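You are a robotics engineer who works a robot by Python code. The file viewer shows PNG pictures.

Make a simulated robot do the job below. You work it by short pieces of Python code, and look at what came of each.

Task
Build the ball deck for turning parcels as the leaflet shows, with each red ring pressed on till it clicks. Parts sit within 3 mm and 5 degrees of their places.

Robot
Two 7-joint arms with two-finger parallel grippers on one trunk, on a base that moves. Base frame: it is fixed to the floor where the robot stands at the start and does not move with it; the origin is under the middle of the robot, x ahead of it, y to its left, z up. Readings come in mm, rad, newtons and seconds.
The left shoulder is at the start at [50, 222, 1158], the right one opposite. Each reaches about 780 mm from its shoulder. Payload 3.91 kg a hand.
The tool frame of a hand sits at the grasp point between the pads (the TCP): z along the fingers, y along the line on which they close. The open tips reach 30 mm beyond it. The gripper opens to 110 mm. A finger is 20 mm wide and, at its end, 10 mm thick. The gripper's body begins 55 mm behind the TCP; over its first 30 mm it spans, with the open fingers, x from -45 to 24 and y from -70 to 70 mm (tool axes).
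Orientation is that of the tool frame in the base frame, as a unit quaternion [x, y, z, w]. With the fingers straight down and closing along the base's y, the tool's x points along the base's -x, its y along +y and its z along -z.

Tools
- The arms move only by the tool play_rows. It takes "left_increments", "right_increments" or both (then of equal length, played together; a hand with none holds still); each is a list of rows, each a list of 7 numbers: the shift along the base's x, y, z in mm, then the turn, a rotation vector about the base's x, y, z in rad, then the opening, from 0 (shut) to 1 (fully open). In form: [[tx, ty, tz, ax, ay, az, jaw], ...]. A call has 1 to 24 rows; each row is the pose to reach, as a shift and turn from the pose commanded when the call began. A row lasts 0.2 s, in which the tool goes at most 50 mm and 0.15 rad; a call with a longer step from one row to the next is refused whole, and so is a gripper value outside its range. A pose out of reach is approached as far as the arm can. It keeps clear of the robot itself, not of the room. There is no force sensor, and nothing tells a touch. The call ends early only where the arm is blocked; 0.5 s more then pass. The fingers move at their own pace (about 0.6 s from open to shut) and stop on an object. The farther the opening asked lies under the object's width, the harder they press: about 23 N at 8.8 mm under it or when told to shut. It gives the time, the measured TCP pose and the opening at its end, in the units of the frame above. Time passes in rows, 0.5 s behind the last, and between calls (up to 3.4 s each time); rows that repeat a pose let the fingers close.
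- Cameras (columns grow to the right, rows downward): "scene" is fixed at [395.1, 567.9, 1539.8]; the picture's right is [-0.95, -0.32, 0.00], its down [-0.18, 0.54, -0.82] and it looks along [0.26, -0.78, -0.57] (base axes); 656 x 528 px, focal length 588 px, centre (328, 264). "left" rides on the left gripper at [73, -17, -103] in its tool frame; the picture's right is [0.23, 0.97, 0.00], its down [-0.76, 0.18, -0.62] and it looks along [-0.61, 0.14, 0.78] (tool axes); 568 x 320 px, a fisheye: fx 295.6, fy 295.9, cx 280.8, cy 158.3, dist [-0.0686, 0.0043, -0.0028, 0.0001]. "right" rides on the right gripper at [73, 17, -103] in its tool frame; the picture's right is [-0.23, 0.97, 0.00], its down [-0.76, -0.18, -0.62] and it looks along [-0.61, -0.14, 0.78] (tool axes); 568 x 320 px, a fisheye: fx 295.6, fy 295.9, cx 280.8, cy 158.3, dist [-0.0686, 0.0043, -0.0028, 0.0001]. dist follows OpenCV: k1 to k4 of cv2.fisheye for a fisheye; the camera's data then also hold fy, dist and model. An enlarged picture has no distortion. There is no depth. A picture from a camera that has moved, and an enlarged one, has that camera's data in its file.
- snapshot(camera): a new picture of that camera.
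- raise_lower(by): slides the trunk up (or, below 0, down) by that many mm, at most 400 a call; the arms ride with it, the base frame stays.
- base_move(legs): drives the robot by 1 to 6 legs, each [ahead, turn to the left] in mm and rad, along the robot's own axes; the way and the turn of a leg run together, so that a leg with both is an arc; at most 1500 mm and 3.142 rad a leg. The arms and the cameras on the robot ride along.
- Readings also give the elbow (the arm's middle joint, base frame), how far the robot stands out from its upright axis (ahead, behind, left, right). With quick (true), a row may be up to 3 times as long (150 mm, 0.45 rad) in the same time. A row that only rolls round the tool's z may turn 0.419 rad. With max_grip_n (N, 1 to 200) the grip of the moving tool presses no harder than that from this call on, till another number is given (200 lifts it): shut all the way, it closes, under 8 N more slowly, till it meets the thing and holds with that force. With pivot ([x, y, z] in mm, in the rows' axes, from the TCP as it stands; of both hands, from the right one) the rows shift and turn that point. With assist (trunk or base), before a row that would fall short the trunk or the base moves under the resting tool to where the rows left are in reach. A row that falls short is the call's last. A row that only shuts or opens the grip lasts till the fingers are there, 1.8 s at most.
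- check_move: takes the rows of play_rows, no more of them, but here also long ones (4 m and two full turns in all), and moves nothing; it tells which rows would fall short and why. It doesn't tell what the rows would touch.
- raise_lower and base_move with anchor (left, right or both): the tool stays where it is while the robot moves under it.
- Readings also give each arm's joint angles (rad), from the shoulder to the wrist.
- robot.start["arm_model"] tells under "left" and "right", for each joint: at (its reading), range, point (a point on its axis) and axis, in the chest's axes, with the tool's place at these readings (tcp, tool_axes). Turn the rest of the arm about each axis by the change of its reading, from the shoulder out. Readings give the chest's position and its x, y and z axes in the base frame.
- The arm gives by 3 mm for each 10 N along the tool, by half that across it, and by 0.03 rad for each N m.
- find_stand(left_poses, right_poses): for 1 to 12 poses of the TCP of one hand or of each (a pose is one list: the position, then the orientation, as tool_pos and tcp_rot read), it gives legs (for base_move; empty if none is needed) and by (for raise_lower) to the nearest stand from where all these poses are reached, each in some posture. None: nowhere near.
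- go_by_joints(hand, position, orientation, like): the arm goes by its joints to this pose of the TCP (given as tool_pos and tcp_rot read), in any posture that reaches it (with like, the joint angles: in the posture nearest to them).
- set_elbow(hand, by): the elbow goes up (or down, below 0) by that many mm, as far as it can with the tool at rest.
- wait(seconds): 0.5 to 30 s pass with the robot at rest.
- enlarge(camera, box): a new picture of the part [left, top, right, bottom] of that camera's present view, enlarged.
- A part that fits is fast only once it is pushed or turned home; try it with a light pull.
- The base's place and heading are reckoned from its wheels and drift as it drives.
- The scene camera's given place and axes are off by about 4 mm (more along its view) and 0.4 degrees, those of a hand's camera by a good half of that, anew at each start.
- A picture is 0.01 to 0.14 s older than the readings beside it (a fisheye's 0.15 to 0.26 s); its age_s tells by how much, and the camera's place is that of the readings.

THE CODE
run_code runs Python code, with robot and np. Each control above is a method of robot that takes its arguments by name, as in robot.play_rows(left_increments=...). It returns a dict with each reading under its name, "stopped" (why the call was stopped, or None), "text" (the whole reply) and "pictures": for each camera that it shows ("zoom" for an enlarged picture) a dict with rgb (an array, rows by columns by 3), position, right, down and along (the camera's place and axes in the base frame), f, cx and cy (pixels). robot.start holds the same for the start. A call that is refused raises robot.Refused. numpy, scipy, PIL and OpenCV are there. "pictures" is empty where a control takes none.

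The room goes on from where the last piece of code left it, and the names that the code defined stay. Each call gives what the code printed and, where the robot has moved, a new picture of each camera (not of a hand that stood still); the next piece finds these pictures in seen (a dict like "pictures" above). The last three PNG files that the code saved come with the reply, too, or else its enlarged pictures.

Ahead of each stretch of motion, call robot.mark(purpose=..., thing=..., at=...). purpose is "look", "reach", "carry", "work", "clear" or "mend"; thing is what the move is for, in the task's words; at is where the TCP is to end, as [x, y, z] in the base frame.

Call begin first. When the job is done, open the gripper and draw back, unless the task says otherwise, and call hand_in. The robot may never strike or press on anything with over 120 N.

Request:
begin()

```text
The code runs in /workdir/runs/start0.
time: 0.0
left_tool_pos: [402.2, 32.8, 1119.9]
left_tcp_rot: [0.0, 1.0, 0.0, 0.0]
left_grip_width: 110.1
left_joint angles: [1.965, 0.349, -1.559, 1.648, 1.955, -1.684, 1.323]
left_elbow: [311.9, 306.1, 1265.5]
right_tool_pos: [356.3, -300.1, 1112.3]
right_tcp_rot: [0.0, 1.0, 0.0, 0.001]
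right_grip_width: 109.9
right_joint angles: [-0.218, 2.265, 0.386, 2.014, -0.913, 1.374, -2.55]
right_elbow: [115.3, -445.7, 1346.7]
trunk travel left (down, up): [-400.0, 82.0]
robot x, y, heading: [-3.8, 1.0, -0.0]
stands out: [447.0, 293.0, 360.0, 521.0]
chest position: [0.1, -0.1, 1158.1]
chest axes: [[1.0, 0.0, 0.0], [0.0, 1.0, 0.0], [0.0, 0.0, 1.0]]
at 0 s; pictures: scene, right, left
```

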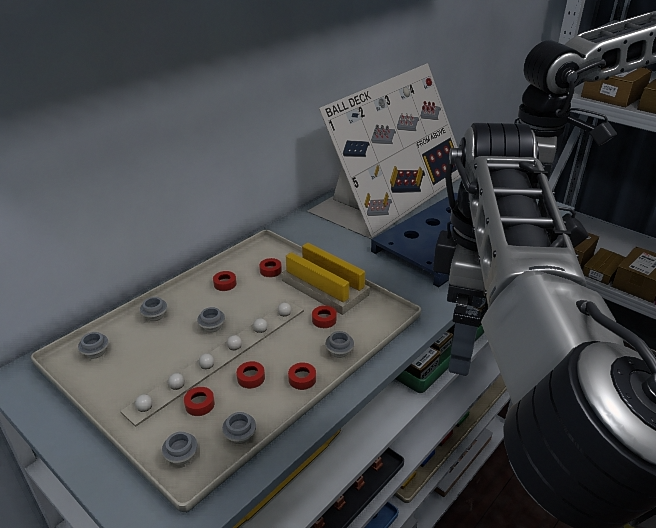

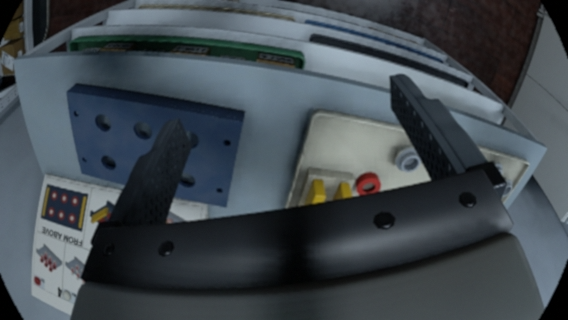

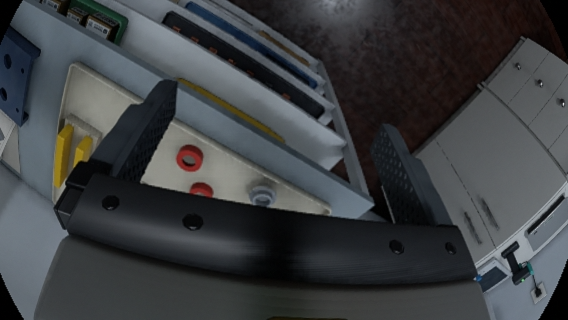

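```python
from PIL import Image
import os
print(robot.start.keys())
def save(p,name,scale=1):
    im=Image.fromarray(np.asarray(p['rgb']).astype('uint8'))
    if scale!=1: im=im.resize((int(im.width*scale),int(im.height*scale)),Image.LANCZOS)
    im.save(name)
r=robot.enlarge(camera='scene',box=[310,55,470,245]); z=r['pictures']['zoom']; print({k:v for k,v in z.items() if k!='rgb'}, z['rgb'].shape); save(z,'a.png')
r=robot.enlarge(camera='scene',box=[320,70,410,160]); z=r['pictures']['zoom']; save(z,'b.png')
r=robot.enlarge(camera='scene',box=[360,130,460,230]); z=r['pictures']['zoom']; save(z,'c.png')
print(r['text'])
print(robot.start['arm_model'])
```

```text
dict_keys(['stopped', 'text', 'time', 'left_tool_pos', 'left_tcp_rot', 'left_grip_width', 'left_joint angles', 'left_elbow', 'right_tool_pos', 'right_tcp_rot', 'right_grip_width', 'right_joint angles', 'right_elbow', 'trunk travel left (down, up)', 'robot x, y, heading', 'stands out', 'chest position', 'chest axes', 'pictures', 'arm_model'])
{'position': array([ 395.1,  567.9, 1539.8]), 'right': array([-0.9489, -0.3156,  0.    ]), 'down': array([-0.1805,  0.5426, -0.8204]), 'along': array([ 0.2589, -0.7785, -0.5718]), 'f': 1633.3, 'cx': 155.7, 'cy': 580.8, 'age_s': 0.042} (528, 656, 3)
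5.28 times; it has an f, cx and cy of its own
{'left': {'at': [1.96576, 0.34872, -1.55928, 1.64811, 1.9539, -1.68477, 1.32348], 'range': [[-1.15192, 2.96706], [-0.40143, 2.56563], [-2.56563, 2.56563], [0.03491, 2.51327], [-2.86234, 2.86234], [-2.00713, 2.00713], [-3.00197, 3.00197]], 'point': [[50.0, 157.8, 0.0], [50.0, 222.2, 0.0], [127.4, 252.8, 32.3], [314.4, 305.1, 110.5], [354.5, 221.7, 128.4], [402.1, 33.1, 150.7], [402.2, 33.1, 95.7]], 'axis': [[0.0, -1.0, 0.0], [-0.3848, 0.0, 0.923], [-0.8674, -0.3417, -0.3616], [0.3884, -0.0108, -0.9214], [-0.2431, 0.9633, -0.1138], [-0.9696, -0.2447, -0.0001], [-0.0001, -0.0001, 1.0]], 'slides': [False, False, False, False, False, False, False], 'tcp': [402.2, 33.1, -39.3], 'tool_axes': [[-1.0, 0.0002, -0.0001], [0.0002, 1.0, 0.0001], [0.0001, 0.0001, -1.0]]}, 'right': {'at': [-0.21764, 2.26579, 0.38502, 2.01446, -0.91316, 1.37427, -2.54993], 'range': [[-1.15192, 2.96706], [-0.40143, 2.56563], [-2.56563, 2.56563], [0.03491, 2.51327], [-2.86234, 2.86234], [-2.00713, 2.00713], [-3.00197, 3.00197]], 'point': [[50.0, -157.8, 0.0], [50.0, -222.2, 0.0], [62.3, -290.8, 55.8], [110.5, -446.0, 187.7], [196.3, -407.4, 181.8], [355.8, -300.3, 143.6], [355.8, -300.3, 88.6]], 'axis': [[0.0, -1.0, 0.0], [-0.9764, 0.0, 0.216], [0.1383, -0.768, 0.6253], [-0.2129, 0.5936, 0.7761], [0.8142, 0.5469, -0.1949], [-0.5577, 0.8301, -0.0002], [0.0004, 0.0, -1.0]], 'slides': [False, False, False, False, False, False, False], 'tcp': [355.9, -300.3, -46.4], 'tool_axes': [[-1.0, 0.0002, -0.0004], [0.0002, 1.0, 0.0], [0.0004, 0.0, -1.0]]}}
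at 0 s; pictures: a.png, b.png, c.png
```

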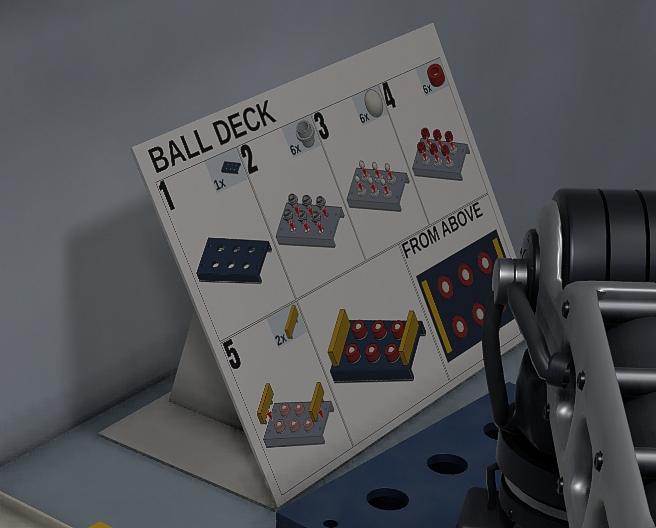

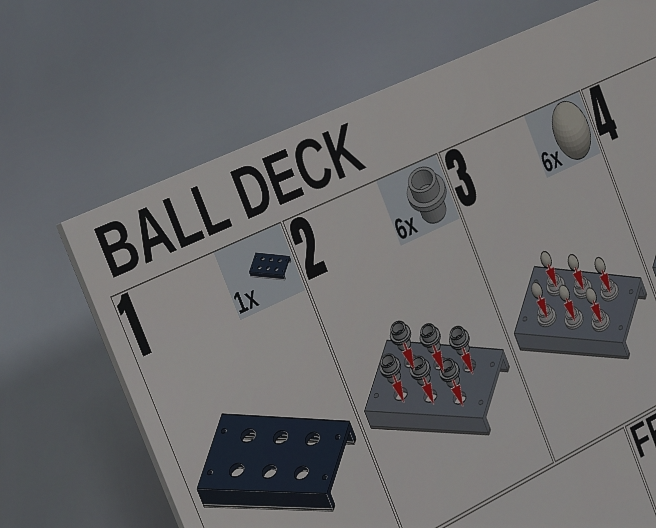

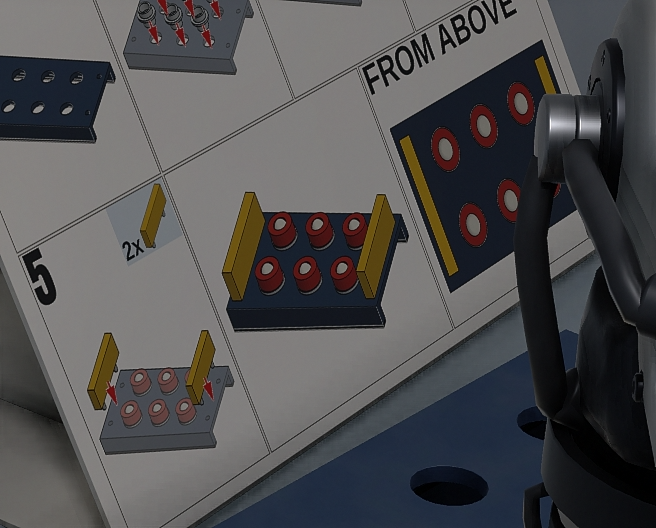

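```python
def zoom(cam,box,name=None,gain=1.0):
    r=robot.enlarge(camera=cam,box=box); z=r['pictures']['zoom']
    if name:
        im=np.clip(z['rgb'].astype(float)*gain,0,255).astype('uint8'); Image.fromarray(im).save(name)
    return z
z1=zoom('scene',[265,225,395,330],'a.png',1.6)
z2=zoom('scene',[150,365,280,470],'b.png',1.6)
z3=zoom('scene',[60,270,230,407],'c.png',1.6)
```

```text
at 0 s; pictures: a.png, b.png, c.png
```

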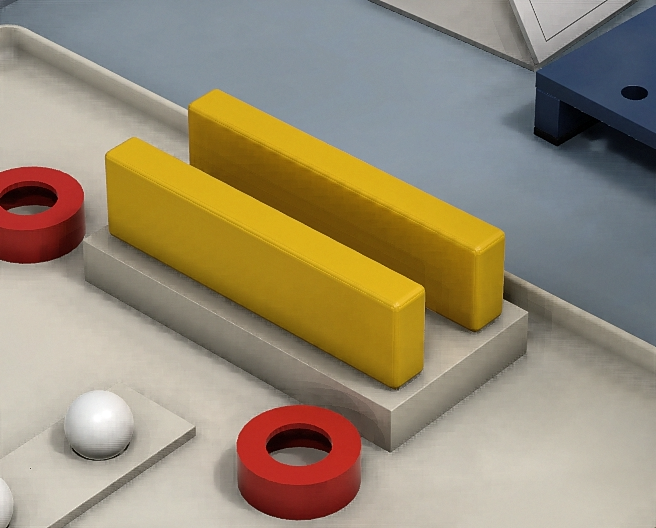

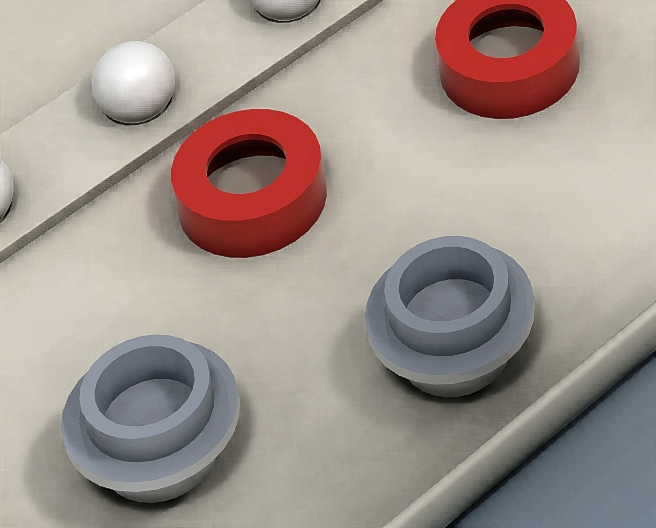

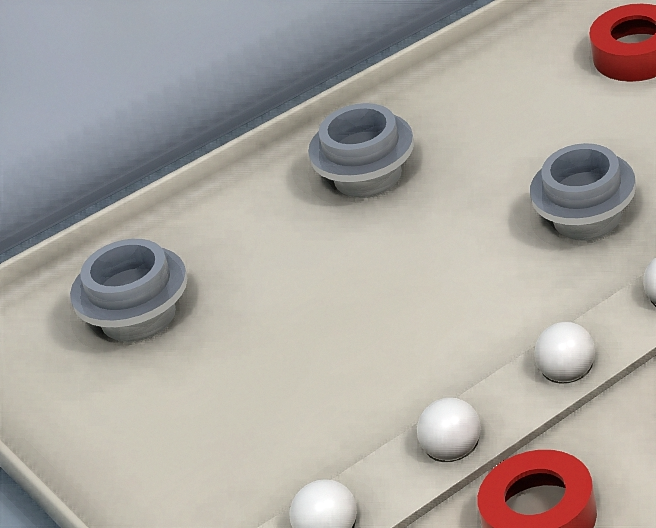

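```python
z=zoom('scene',[365,75,445,140],'a.png',1.8)
z=zoom('scene',[355,155,435,220],'b.png',1.8)
z=zoom('right',[30,60,250,260],'c.png',1.6)
```

```text
at 0 s; pictures: a.png, b.png, c.png
```

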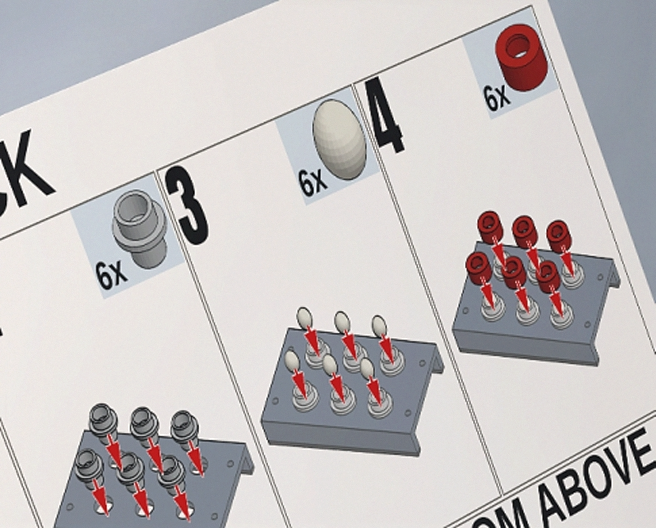

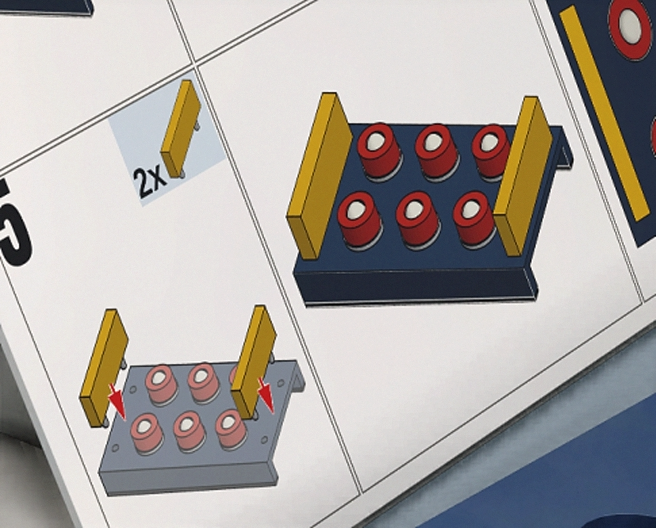

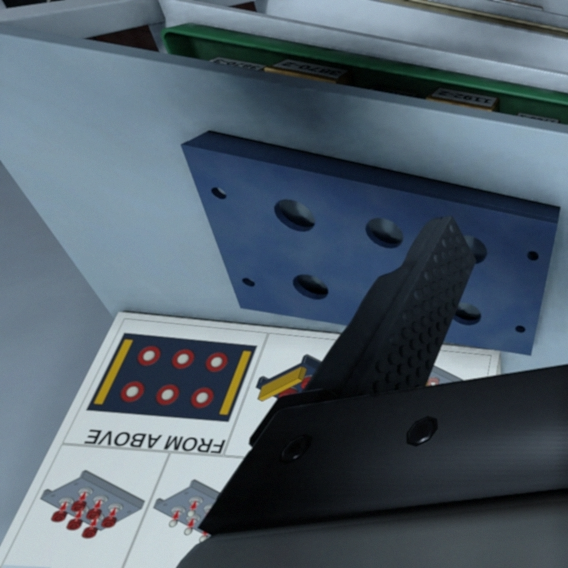

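```python
import cv2
from scipy.spatial.transform import Rotation as Rot
from scipy.optimize import least_squares
P0=robot.start['pictures']
for k,v in P0.items(): print(k,{a:b for a,b in v.items() if a!='rgb'})
def ray(p,u,v):
    if p.get('model') and 'fish' in str(p.get('model')):
        K=np.array([[p['f'],0,p['cx']],[0,p['fy'],p['cy']],[0,0,1.]])
        xy=cv2.fisheye.undistortPoints(np.array([[[u,v]]],float),K,np.array(p['dist'],float))[0,0]
    else:
        xy=[(u-p['cx'])/p['f'],(v-p['cy'])/p.get('fy',p['f'])]
    d=np.array(p['right'])*xy[0]+np.array(p['down'])*xy[1]+np.array(p['along'])
    return np.array(p['position'],float),d/np.linalg.norm(d)
def onz(p,u,v,z):
    o,d=ray(p,u,v); return o+d*(z-o[2])/d[2]
def proj(p,X):
    X=np.atleast_2d(np.array(X,float))-np.array(p['position'])
    c=np.stack([X@np.array(p['right']),X@np.array(p['down']),X@np.array(p['along'])],1)
    if p.get('model') and 'fish' in str(p.get('model')):
        r=np.hypot(c[:,0],c[:,1]); th=np.arctan2(r,c[:,2]); k=p['dist']
        td=th*(1+k[0]*th**2+k[1]*th**4+k[2]*th**6+k[3]*th**8)
        s=td/np.maximum(r,1e-9)
        return np.stack([p['cx']+p['f']*s*c[:,0],p['cy']+p['fy']*s*c[:,1]],1)
    return np.stack([p['cx']+p['f']*c[:,0]/c[:,2],p['cy']+p.get('fy',p['f'])*c[:,1]/c[:,2]],1)
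def tri(*obs):
    A=np.zeros((3,3));b=np.zeros(3);R=[]
    for p,u,v in obs:
        o,d=ray(p,u,v);M=np.eye(3)-np.outer(d,d);A+=M;b+=M@o;R.append((o,M))
    X=np.linalg.solve(A,b)
    return X,[round(float(np.linalg.norm(M@(X-o))),2) for o,M in R]
zr=zoom('right',[290,100,430,240],'a.png',1.3)
zl=zoom('left',[130,100,300,240],'b.png',1.5)
zl2=zoom('left',[0,20,130,210],'c.png',1.5)
for z in (zr,zl,zl2): print({a:b for a,b in z.items() if a!='rgb'})
```

```text
scene {'position': array([ 395.1,  567.9, 1539.8]), 'right': array([-0.9489, -0.3156,  0.    ]), 'down': array([-0.1805,  0.5426, -0.8204]), 'along': array([ 0.2589, -0.7785, -0.5718]), 'f': 587.7, 'cx': 328.0, 'cy': 264.0, 'age_s': 0.042}
right {'position': array([ 284.2, -282.7, 1214.4]), 'right': array([2.271e-01, 9.739e-01, 8.000e-04]), 'down': array([ 0.7611, -0.1779,  0.6237]), 'along': array([ 0.6076, -0.141 , -0.7816]), 'f': 295.6, 'cx': 280.8, 'cy': 158.3, 'fy': 295.9, 'dist': array([-0.0686,  0.0043, -0.0028,  0.0001]), 'model': 'fisheye', 'age_s': 0.205}
left {'position': array([ 329.3,   16.8, 1221.3]), 'right': array([-2.267e-01,  9.740e-01, -7.000e-04]), 'down': array([0.7612, 0.1776, 0.6237]), 'along': array([ 0.6076,  0.1408, -0.7817]), 'f': 295.6, 'cx': 280.8, 'cy': 158.3, 'fy': 295.9, 'dist': array([-0.0686,  0.0043, -0.0028,  0.0001]), 'model': 'fisheye', 'age_s': 0.208}
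{'position': array([ 284.2, -282.7, 1214.4]), 'right': array([2.271e-01, 9.739e-01, 8.000e-04]), 'down': array([ 0.7611, -0.1779,  0.6237]), 'along': array([ 0.6076, -0.141 , -0.7816]), 'f': 1023.2, 'cx': -32.2, 'cy': 234.6, 'age_s': 0.205}
{'position': array([ 329.3,   16.8, 1221.3]), 'right': array([-2.267e-01,  9.740e-01, -7.000e-04]), 'down': array([0.7612, 0.1776, 0.6237]), 'along': array([ 0.6076,  0.1408, -0.7817]), 'f': 858.2, 'cx': 510.0, 'cy': 242.5, 'age_s': 0.208}
{'position': array([ 329.3,   16.8, 1221.3]), 'right': array([-2.267e-01,  9.740e-01, -7.000e-04]), 'down': array([0.7612, 0.1776, 0.6237]), 'along': array([ 0.6076,  0.1408, -0.7817]), 'f': 231.5, 'cx': 496.2, 'cy': 496.2, 'age_s': 0.208}
at 0 s; pictures: a.png, b.png, c.png
```

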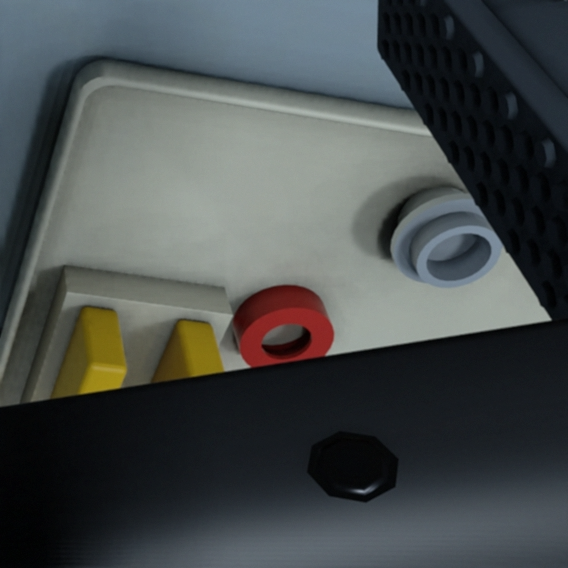

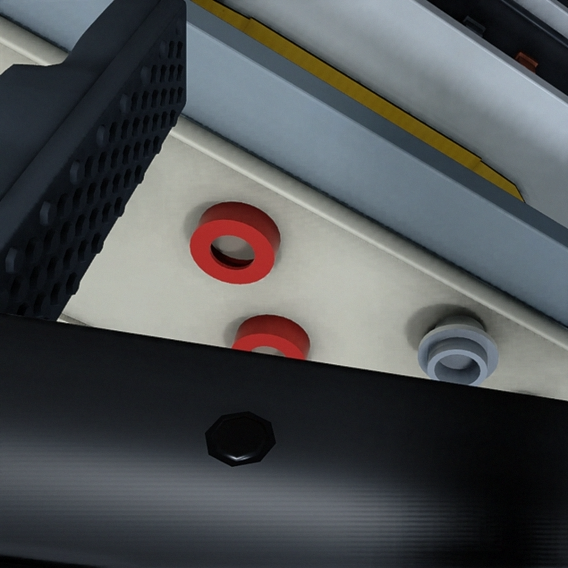

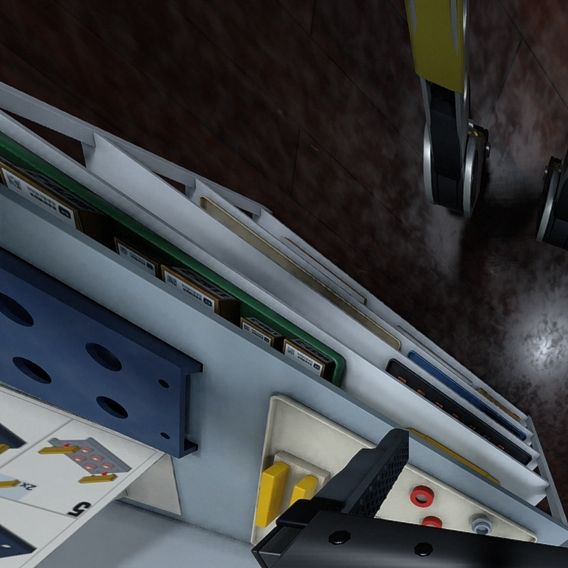

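```python
z4=zoom('scene',[275,320,375,400],'a.png',1.6)
print(tri((z1,299,441),(zr,287,337)))
print(tri((z2,446,283),(zl,459,367)))
z5=zoom('scene',[360,190,470,290],'b.png',2.2)
z6=zoom('right',[55,70,255,220],'c.png',1.8)
```

```text
(array([ 660.57736474, -210.95289219,  857.44589976]), [1.25, 1.25])
(array([696.52503601,  72.367191  , 872.01313034]), [1.87, 1.87])
at 0 s; pictures: a.png, b.png, c.png
```

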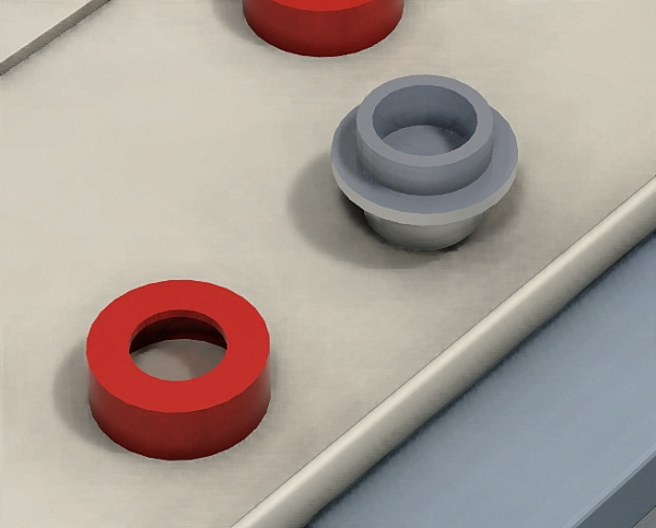

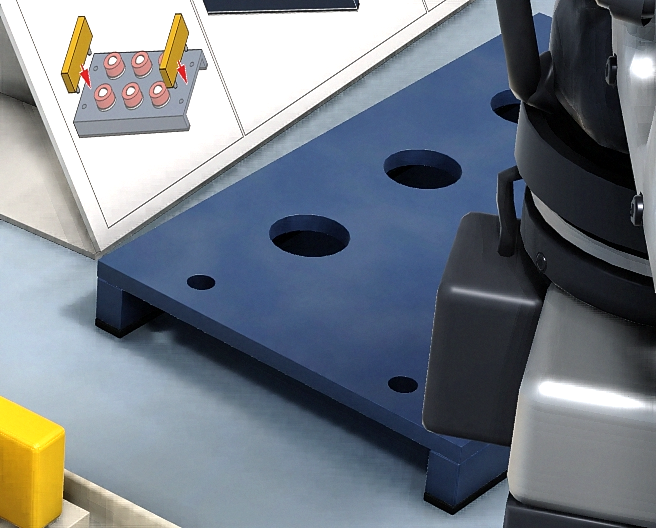

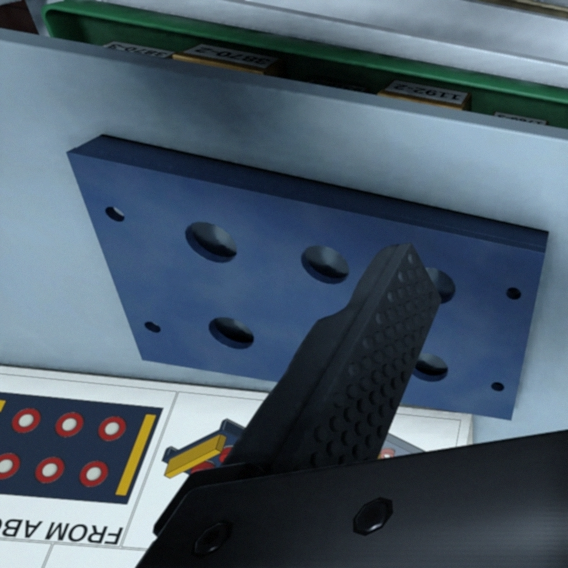

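```python
np.set_printoptions(precision=1,suppress=True,linewidth=150)
print('small far', tri((z5,201,282),(z6,498,386)), tri((z5,201,282),(z6,498,386),(zl2,162,437)))
print('small near', tri((z5,402,384),(z6,514,293)), tri((z5,402,384),(z6,514,293),(zl2,163,383)))
print('corner far', tri((z5,98,260),(z6,512,419)))
print('hole', tri((z5,309,236),(z6,428,367)))
print('ring', tri((z4,178,346),(zl,233,251)))
print('cup', tri((z4,425,120),(zr,458,256)))
S=P0['scene']
for nm,z,pts in [('ring',857,[(224,277),(270,264),(324,314),(302,373),(250,372),(199,398)]),('cup',870,[(93,339),(152,303),(210,314),(340,339),(239,422),(179,441)]),('ball',858,[(143,403),(176,381),(206,361),(234,343),(260,325),(284,309)]),('tray',845,[(33,356),(266,231),(420,309),(185,508)])]:
    print(nm,[onz(S,*p,z) for p in pts])
for p in [(68,152),(547,247),(512,419),(143,360),(115,213),(152,327),(514,293),(498,386),(211,242),(325,264),(231,332),(428,367)]:
    print(p,onz(z6,*p,868))
```

```text
small far (array([ 597.6, -460.7,  867.9]), [0.1, 0.1]) (array([ 597.3, -459.7,  872.7]), [3.59, 2.96, 6.08])
small near (array([ 508.2, -414.4,  868.1]), [0.28, 0.28]) (array([ 508.2, -414.2,  870.6]), [1.73, 1.7, 3.09])
corner far (array([ 640.6, -463.6,  867.6]), [0.18, 0.18])
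hole (array([ 564.1, -510.2,  866.8]), [0.17, 0.17])
ring (array([649.8, -62.4, 856.7]), [2.65, 2.65])
cup (array([ 609.6, -139.7,  873. ]), [0.04, 0.04])
ring [array([ 884.5, -254.6,  857. ]), array([ 816.1, -324.5,  857. ]), array([ 661.2, -209.2,  857. ]), array([647.3, -58.3, 857. ]), array([727.4, -34. , 857. ]), array([778.4,  41.1, 857. ])]
cup [array([1004.3,   -9.4,  870. ]), array([ 963.1, -125.1,  870. ]), array([ 848.2, -130.5,  870. ]), array([ 609.4, -140.7,  870. ]), array([694.4,  73.5, 870. ]), array([759.2, 130.2, 870. ])]
ball [array([853.5,  77.5, 858. ]), array([829.5,  21.8, 858. ]), array([805.9, -33.1, 858. ]), array([781.4, -86.9, 858. ]), array([ 758.3, -143.7,  858. ]), array([ 734.7, -198.5,  858. ])]
tray [array([1096.6,   36.9,  845. ]), array([ 882.9, -457.2,  845. ]), array([ 500.8, -293. ,  845. ]), array([711. , 205.1, 845. ])]
(68, 152) [ 340.8 -650.8  868. ]
(547, 247) [ 475.5 -378.2  868. ]
(512, 419) [ 640.  -463.3  868. ]
(143, 360) [ 502.7 -734.6  868. ]
(115, 213) [ 383.6 -654.5  868. ]
(152, 327) [ 474.4 -702.1  868. ]
(514, 293) [ 508.  -414.3  868. ]
(498, 386) [ 597.6 -460.7  868. ]
(211, 242) [ 418.  -606.3  868. ]
(325, 264) [ 452.6 -538.3  868. ]
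(231, 332) [ 492.9 -645.   868. ]
(428, 367) [ 563.4 -509.6  868. ]
at 0 s; pictures: none, as the robot has not moved
```

```python
za=zoom('left',[0,0,300,160],'a.png',1.8)
zb=zoom('right',[130,0,500,140],'b.png',1.8)
zc=zoom('scene',[330,250,656,528],'c.png',1.8)
for z in (za,zb): print({a:b for a,b in z.items() if a!='rgb'})
print(onz(zl2,450,215,30),onz(zl2,560,240,30))
```

```text
{'position': array([ 329.3,   16.8, 1221.3]), 'right': array([-0.2,  1. , -0. ]), 'down': array([0.8, 0.2, 0.6]), 'along': array([ 0.6,  0.1, -0.8]), 'f': 256.0, 'cx': 548.8, 'cy': 548.8, 'age_s': 0.208}
{'position': array([ 284.2, -282.7, 1214.4]), 'right': array([0.2, 1. , 0. ]), 'down': array([ 0.8, -0.2,  0.6]), 'along': array([ 0.6, -0.1, -0.8]), 'f': 303.8, 'cx': 203.0, 'cy': 424.9, 'age_s': 0.205}
[ 118.9 -191.6   30. ] [ 88.7 188.9  30. ]
at 0 s; pictures: a.png, b.png, c.png
```

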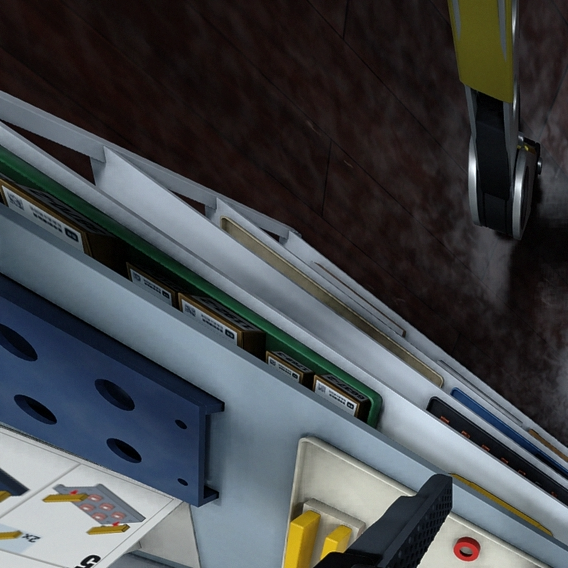

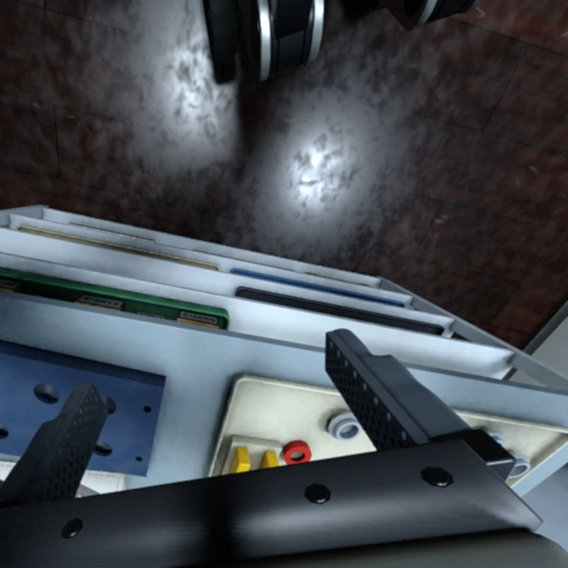

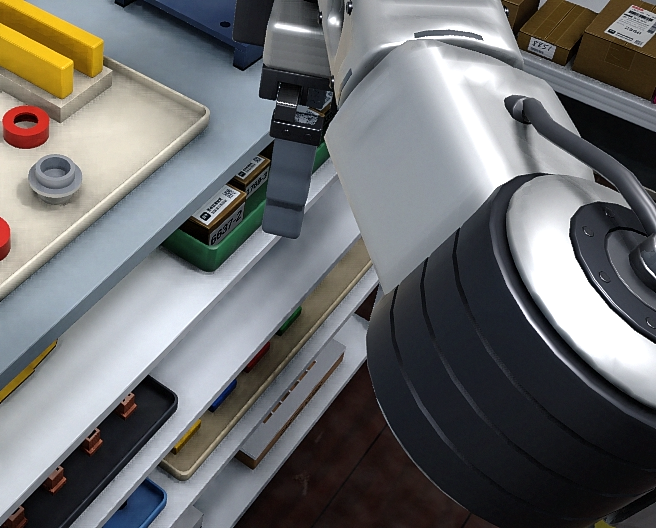

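```python
za=zoom('left',[70,0,200,70],'a.png',2.6)
zb=zoom('right',[260,0,470,60],'b.png',2.6)
for z in (za,zb): print({a:b for a,b in z.items() if a!='rgb'})
save(P0['left'],'c.png',2)
for p in [(223,527),(300,458),(440,331)]:
    print(onz(S,*p,838))
print([onz(zc,*p,838) for p in [(0,362),(140,248),(268,143)]])
print([onz(z6,*p,838) for p in [(0,42),(280,88),(567,138)]])
```

```text
{'position': array([ 329.3,   16.8, 1221.3]), 'right': array([-0.2,  1. , -0. ]), 'down': array([0.8, 0.2, 0.6]), 'along': array([ 0.6,  0.1, -0.8]), 'f': 690.8, 'cx': 770.4, 'cy': 683.4, 'age_s': 0.208}
{'position': array([ 284.2, -282.7, 1214.4]), 'right': array([0.2, 1. , 0. ]), 'down': array([ 0.8, -0.2,  0.6]), 'along': array([ 0.6, -0.1, -0.8]), 'f': 563.4, 'cx': 45.0, 'cy': 600.4, 'age_s': 0.205}
[655.  209.7 838. ]
[598.8  81.2 838. ]
[ 455.7 -251.5  838. ]
[array([594.7,  48. , 838. ]), array([ 521.4, -102. ,  838. ]), array([ 438.1, -273.8,  838. ])]
[array([ 278.6, -666.7,  838. ]), array([ 341.2, -516.8,  838. ]), array([ 413.9, -347.6,  838. ])]
at 0 s; pictures: a.png, b.png, c.png
```

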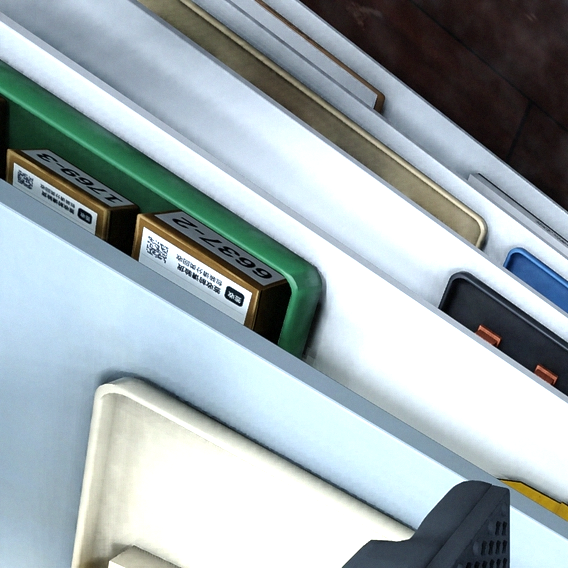

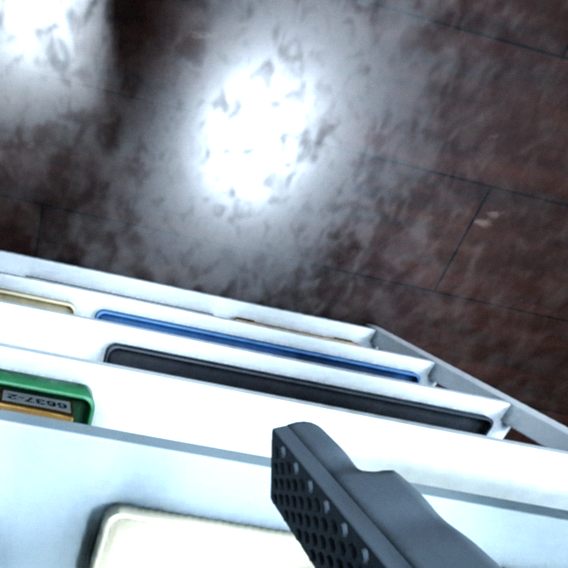

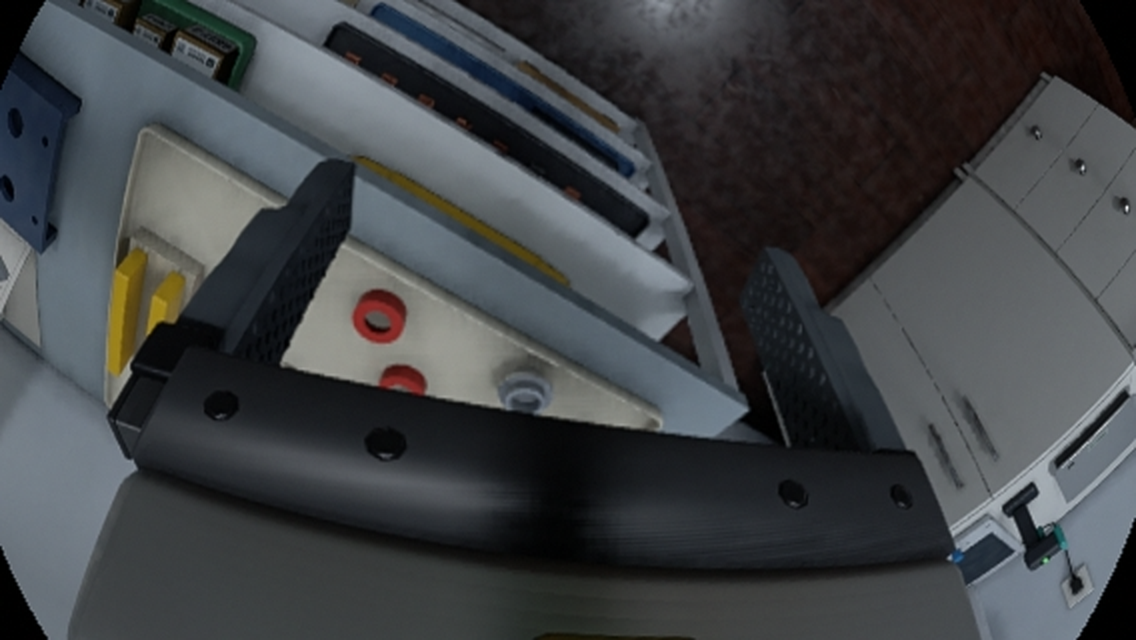

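```python
def big(z,name,gain=2.2,crop=None,scale=2):
    im=np.clip(255*(z['rgb']/255.*gain)**0.8,0,255).astype('uint8'); im=Image.fromarray(im)
    if crop: im=im.crop(crop)
    im.resize((int(im.width*scale),int(im.height*scale)),Image.LANCZOS).save(name)
za=zoom('left',[100,0,480,60]); big(za,'a.png',scale=1.6)
zb=zoom('right',[90,0,480,60]); big(zb,'b.png',scale=1.6)
zw=zoom('left',[0,0,568,160]); big(zw,'c.png',scale=1.6)
for z in (za,zb,zw): print({a:b for a,b in z.items() if a!='rgb'})
```

```text
{'position': array([ 329.3,   16.8, 1221.3]), 'right': array([-0.2,  1. , -0. ]), 'down': array([0.8, 0.2, 0.6]), 'along': array([ 0.6,  0.1, -0.8]), 'f': 303.1, 'cx': 261.8, 'cy': 458.1, 'age_s': 0.208}
{'position': array([ 284.2, -282.7, 1214.4]), 'right': array([0.2, 1. , 0. ]), 'down': array([ 0.8, -0.2,  0.6]), 'along': array([ 0.6, -0.1, -0.8]), 'f': 291.3, 'cx': 273.7, 'cy': 451.3, 'age_s': 0.205}
{'position': array([ 329.3,   16.8, 1221.3]), 'right': array([-0.2,  1. , -0. ]), 'down': array([0.8, 0.2, 0.6]), 'along': array([ 0.6,  0.1, -0.8]), 'f': 132.4, 'cx': 283.8, 'cy': 283.8, 'age_s': 0.208}
at 0 s; pictures: a.png, b.png, c.png
```

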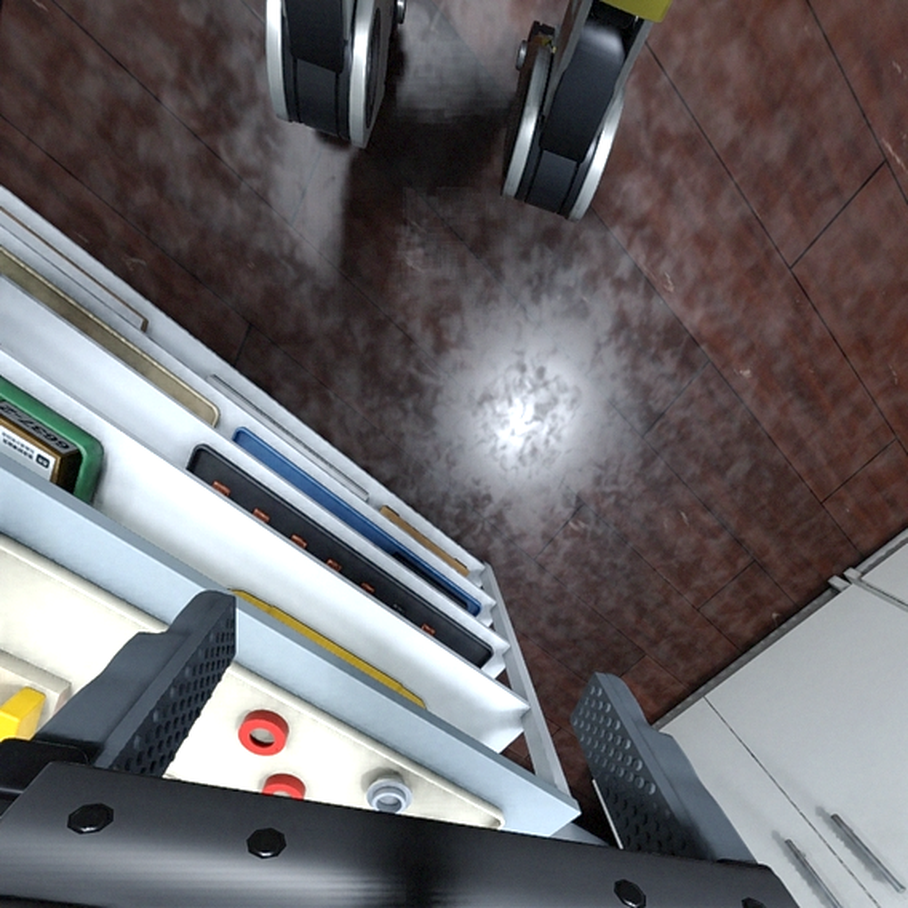

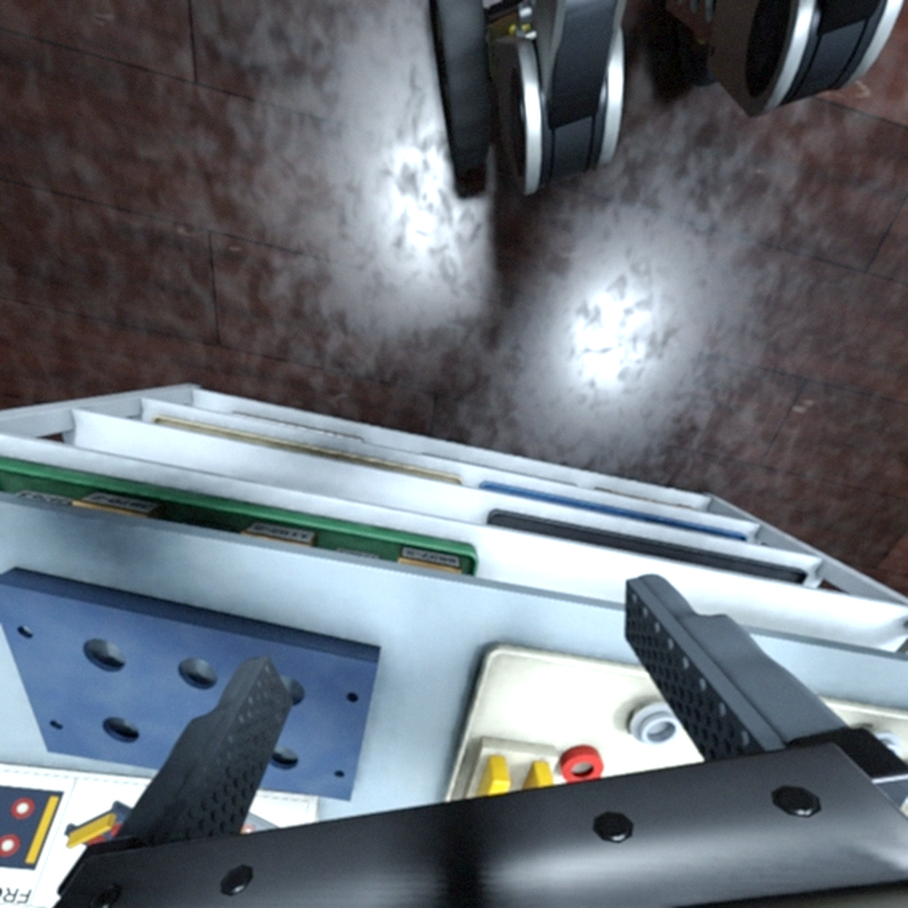

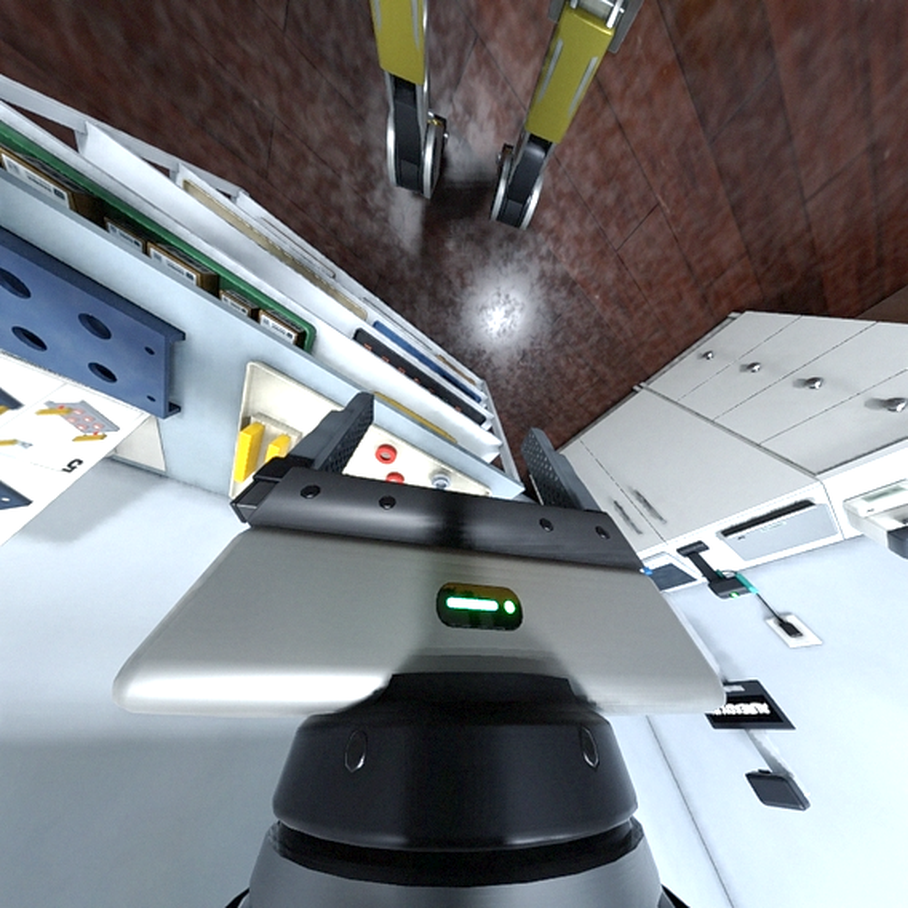

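```python
k=1/1.6
print(tri((za,290*k,122*k),(zb,540*k,187*k)),tri((za,350*k,138*k),(zb,600*k,165*k)))
print(tri((za,516*k,200*k),(zb,778*k,105*k)),tri((za,572*k,215*k),(zb,845*k,85*k)))
print(tri((za,300*k,63*k),(zb,552*k,128*k)))
print('wheel',onz(zb,470*k,172*k,100),onz(zb,470*k,172*k,130),onz(zb,435*k,20*k,150))
# shelf corner
print('shelf foot',tri((za,483*k,564*k),(zb,710*k,495*k)))
print('table corner',onz(za,580*k,808*k,838), onz(zb,193*k,385*k,0),onz(zb,193*k,385*k,100))
a=np.radians(-24.6); ev=np.array([np.cos(a),np.sin(a),0]); eu=np.array([-np.sin(a),np.cos(a),0])
for p in [(655,209.7),(598.8,81.2),(455.7,-251.5),(278.6,-666.7),(413.9,-347.6)]: print(np.array(p)@ev[:2],np.array(p)@eu[:2])
```

```text
(array([ 183.4, -146.3,  471.3]), [6.54, 6.54]) (array([182.5, -86.1, 479.5]), [5.69, 5.69])
(array([182. ,  89.7, 468.6]), [6.52, 6.52]) (array([181. , 152.1, 467.4]), [4.02, 4.02])
(array([ 150.3, -135.2,  492.3]), [6.57, 6.57])
wheel [  82.2 -182.8  100. ] [  87.7 -185.5  130. ] [ -49.9 -207.9  150. ]
shelf foot (array([677.4, 253.8,  82.9]), [7.6, 7.6])
table corner [692.8 291.9 838. ] [ 223.  -798.9    0. ] [ 228.  -756.4  100. ]
508.2555692888238 463.33073099773304
510.64858176583994 323.0989104601502
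519.03351414624 -38.9737243922729
530.8475841805229 -490.21188517793286
521.032028924297 -143.75185158818098
at 0 s; pictures: none, as the robot has not moved
```

```python
from scipy import ndimage as ndi
from PIL import ImageDraw
def circ(c,r,n=72,R=None,t=None):
    if t is None: t=np.linspace(0,2*np.pi,n,endpoint=False)
    p=np.stack([r*np.cos(t),r*np.sin(t),0*t],1)
    if R is not None: p=p@R.T
    return np.array(c,float)+p
def draw(p,curves,name,gain=1.5,scale=1.5,crop=None):
    im=Image.fromarray(np.clip(p['rgb']*float(gain),0,255).astype('uint8'))
    im=im.resize((int(im.width*scale),int(im.height*scale)),Image.BICUBIC); d=ImageDraw.Draw(im)
    for c in curves:
        for u,v in (proj(p,c)+0.5)*scale-0.5: d.ellipse([u-.7,v-.7,u+.7,v+.7],fill=(0,255,0))
    if crop: im=im.crop([int(c*scale) for c in crop])
    im.save(name)
def zoom_at(cam,X,half,base=None):
    b=base or (S if cam=='scene' else None)
    u,v=proj(b,X)[0]
    return zoom(cam,[int(round(u-half)),int(round(v-half)),int(round(u+half)),int(round(v+half))])
zq=zoom('scene',[215,400,265,450]); print(zq['f'],zq['cx'],zq['cy']); big(zq,'a.png',1.6,scale=1.5)
zq2=zoom('scene',[175,375,225,425]); big(zq2,'b.png',1.6,scale=1.5)
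zq3=zoom('scene',[120,380,170,430]); big(zq3,'c.png',1.2,scale=1.5)
```

```text
6206.5 1257.3 -1436.2
at 0 s; pictures: a.png, b.png, c.png
```

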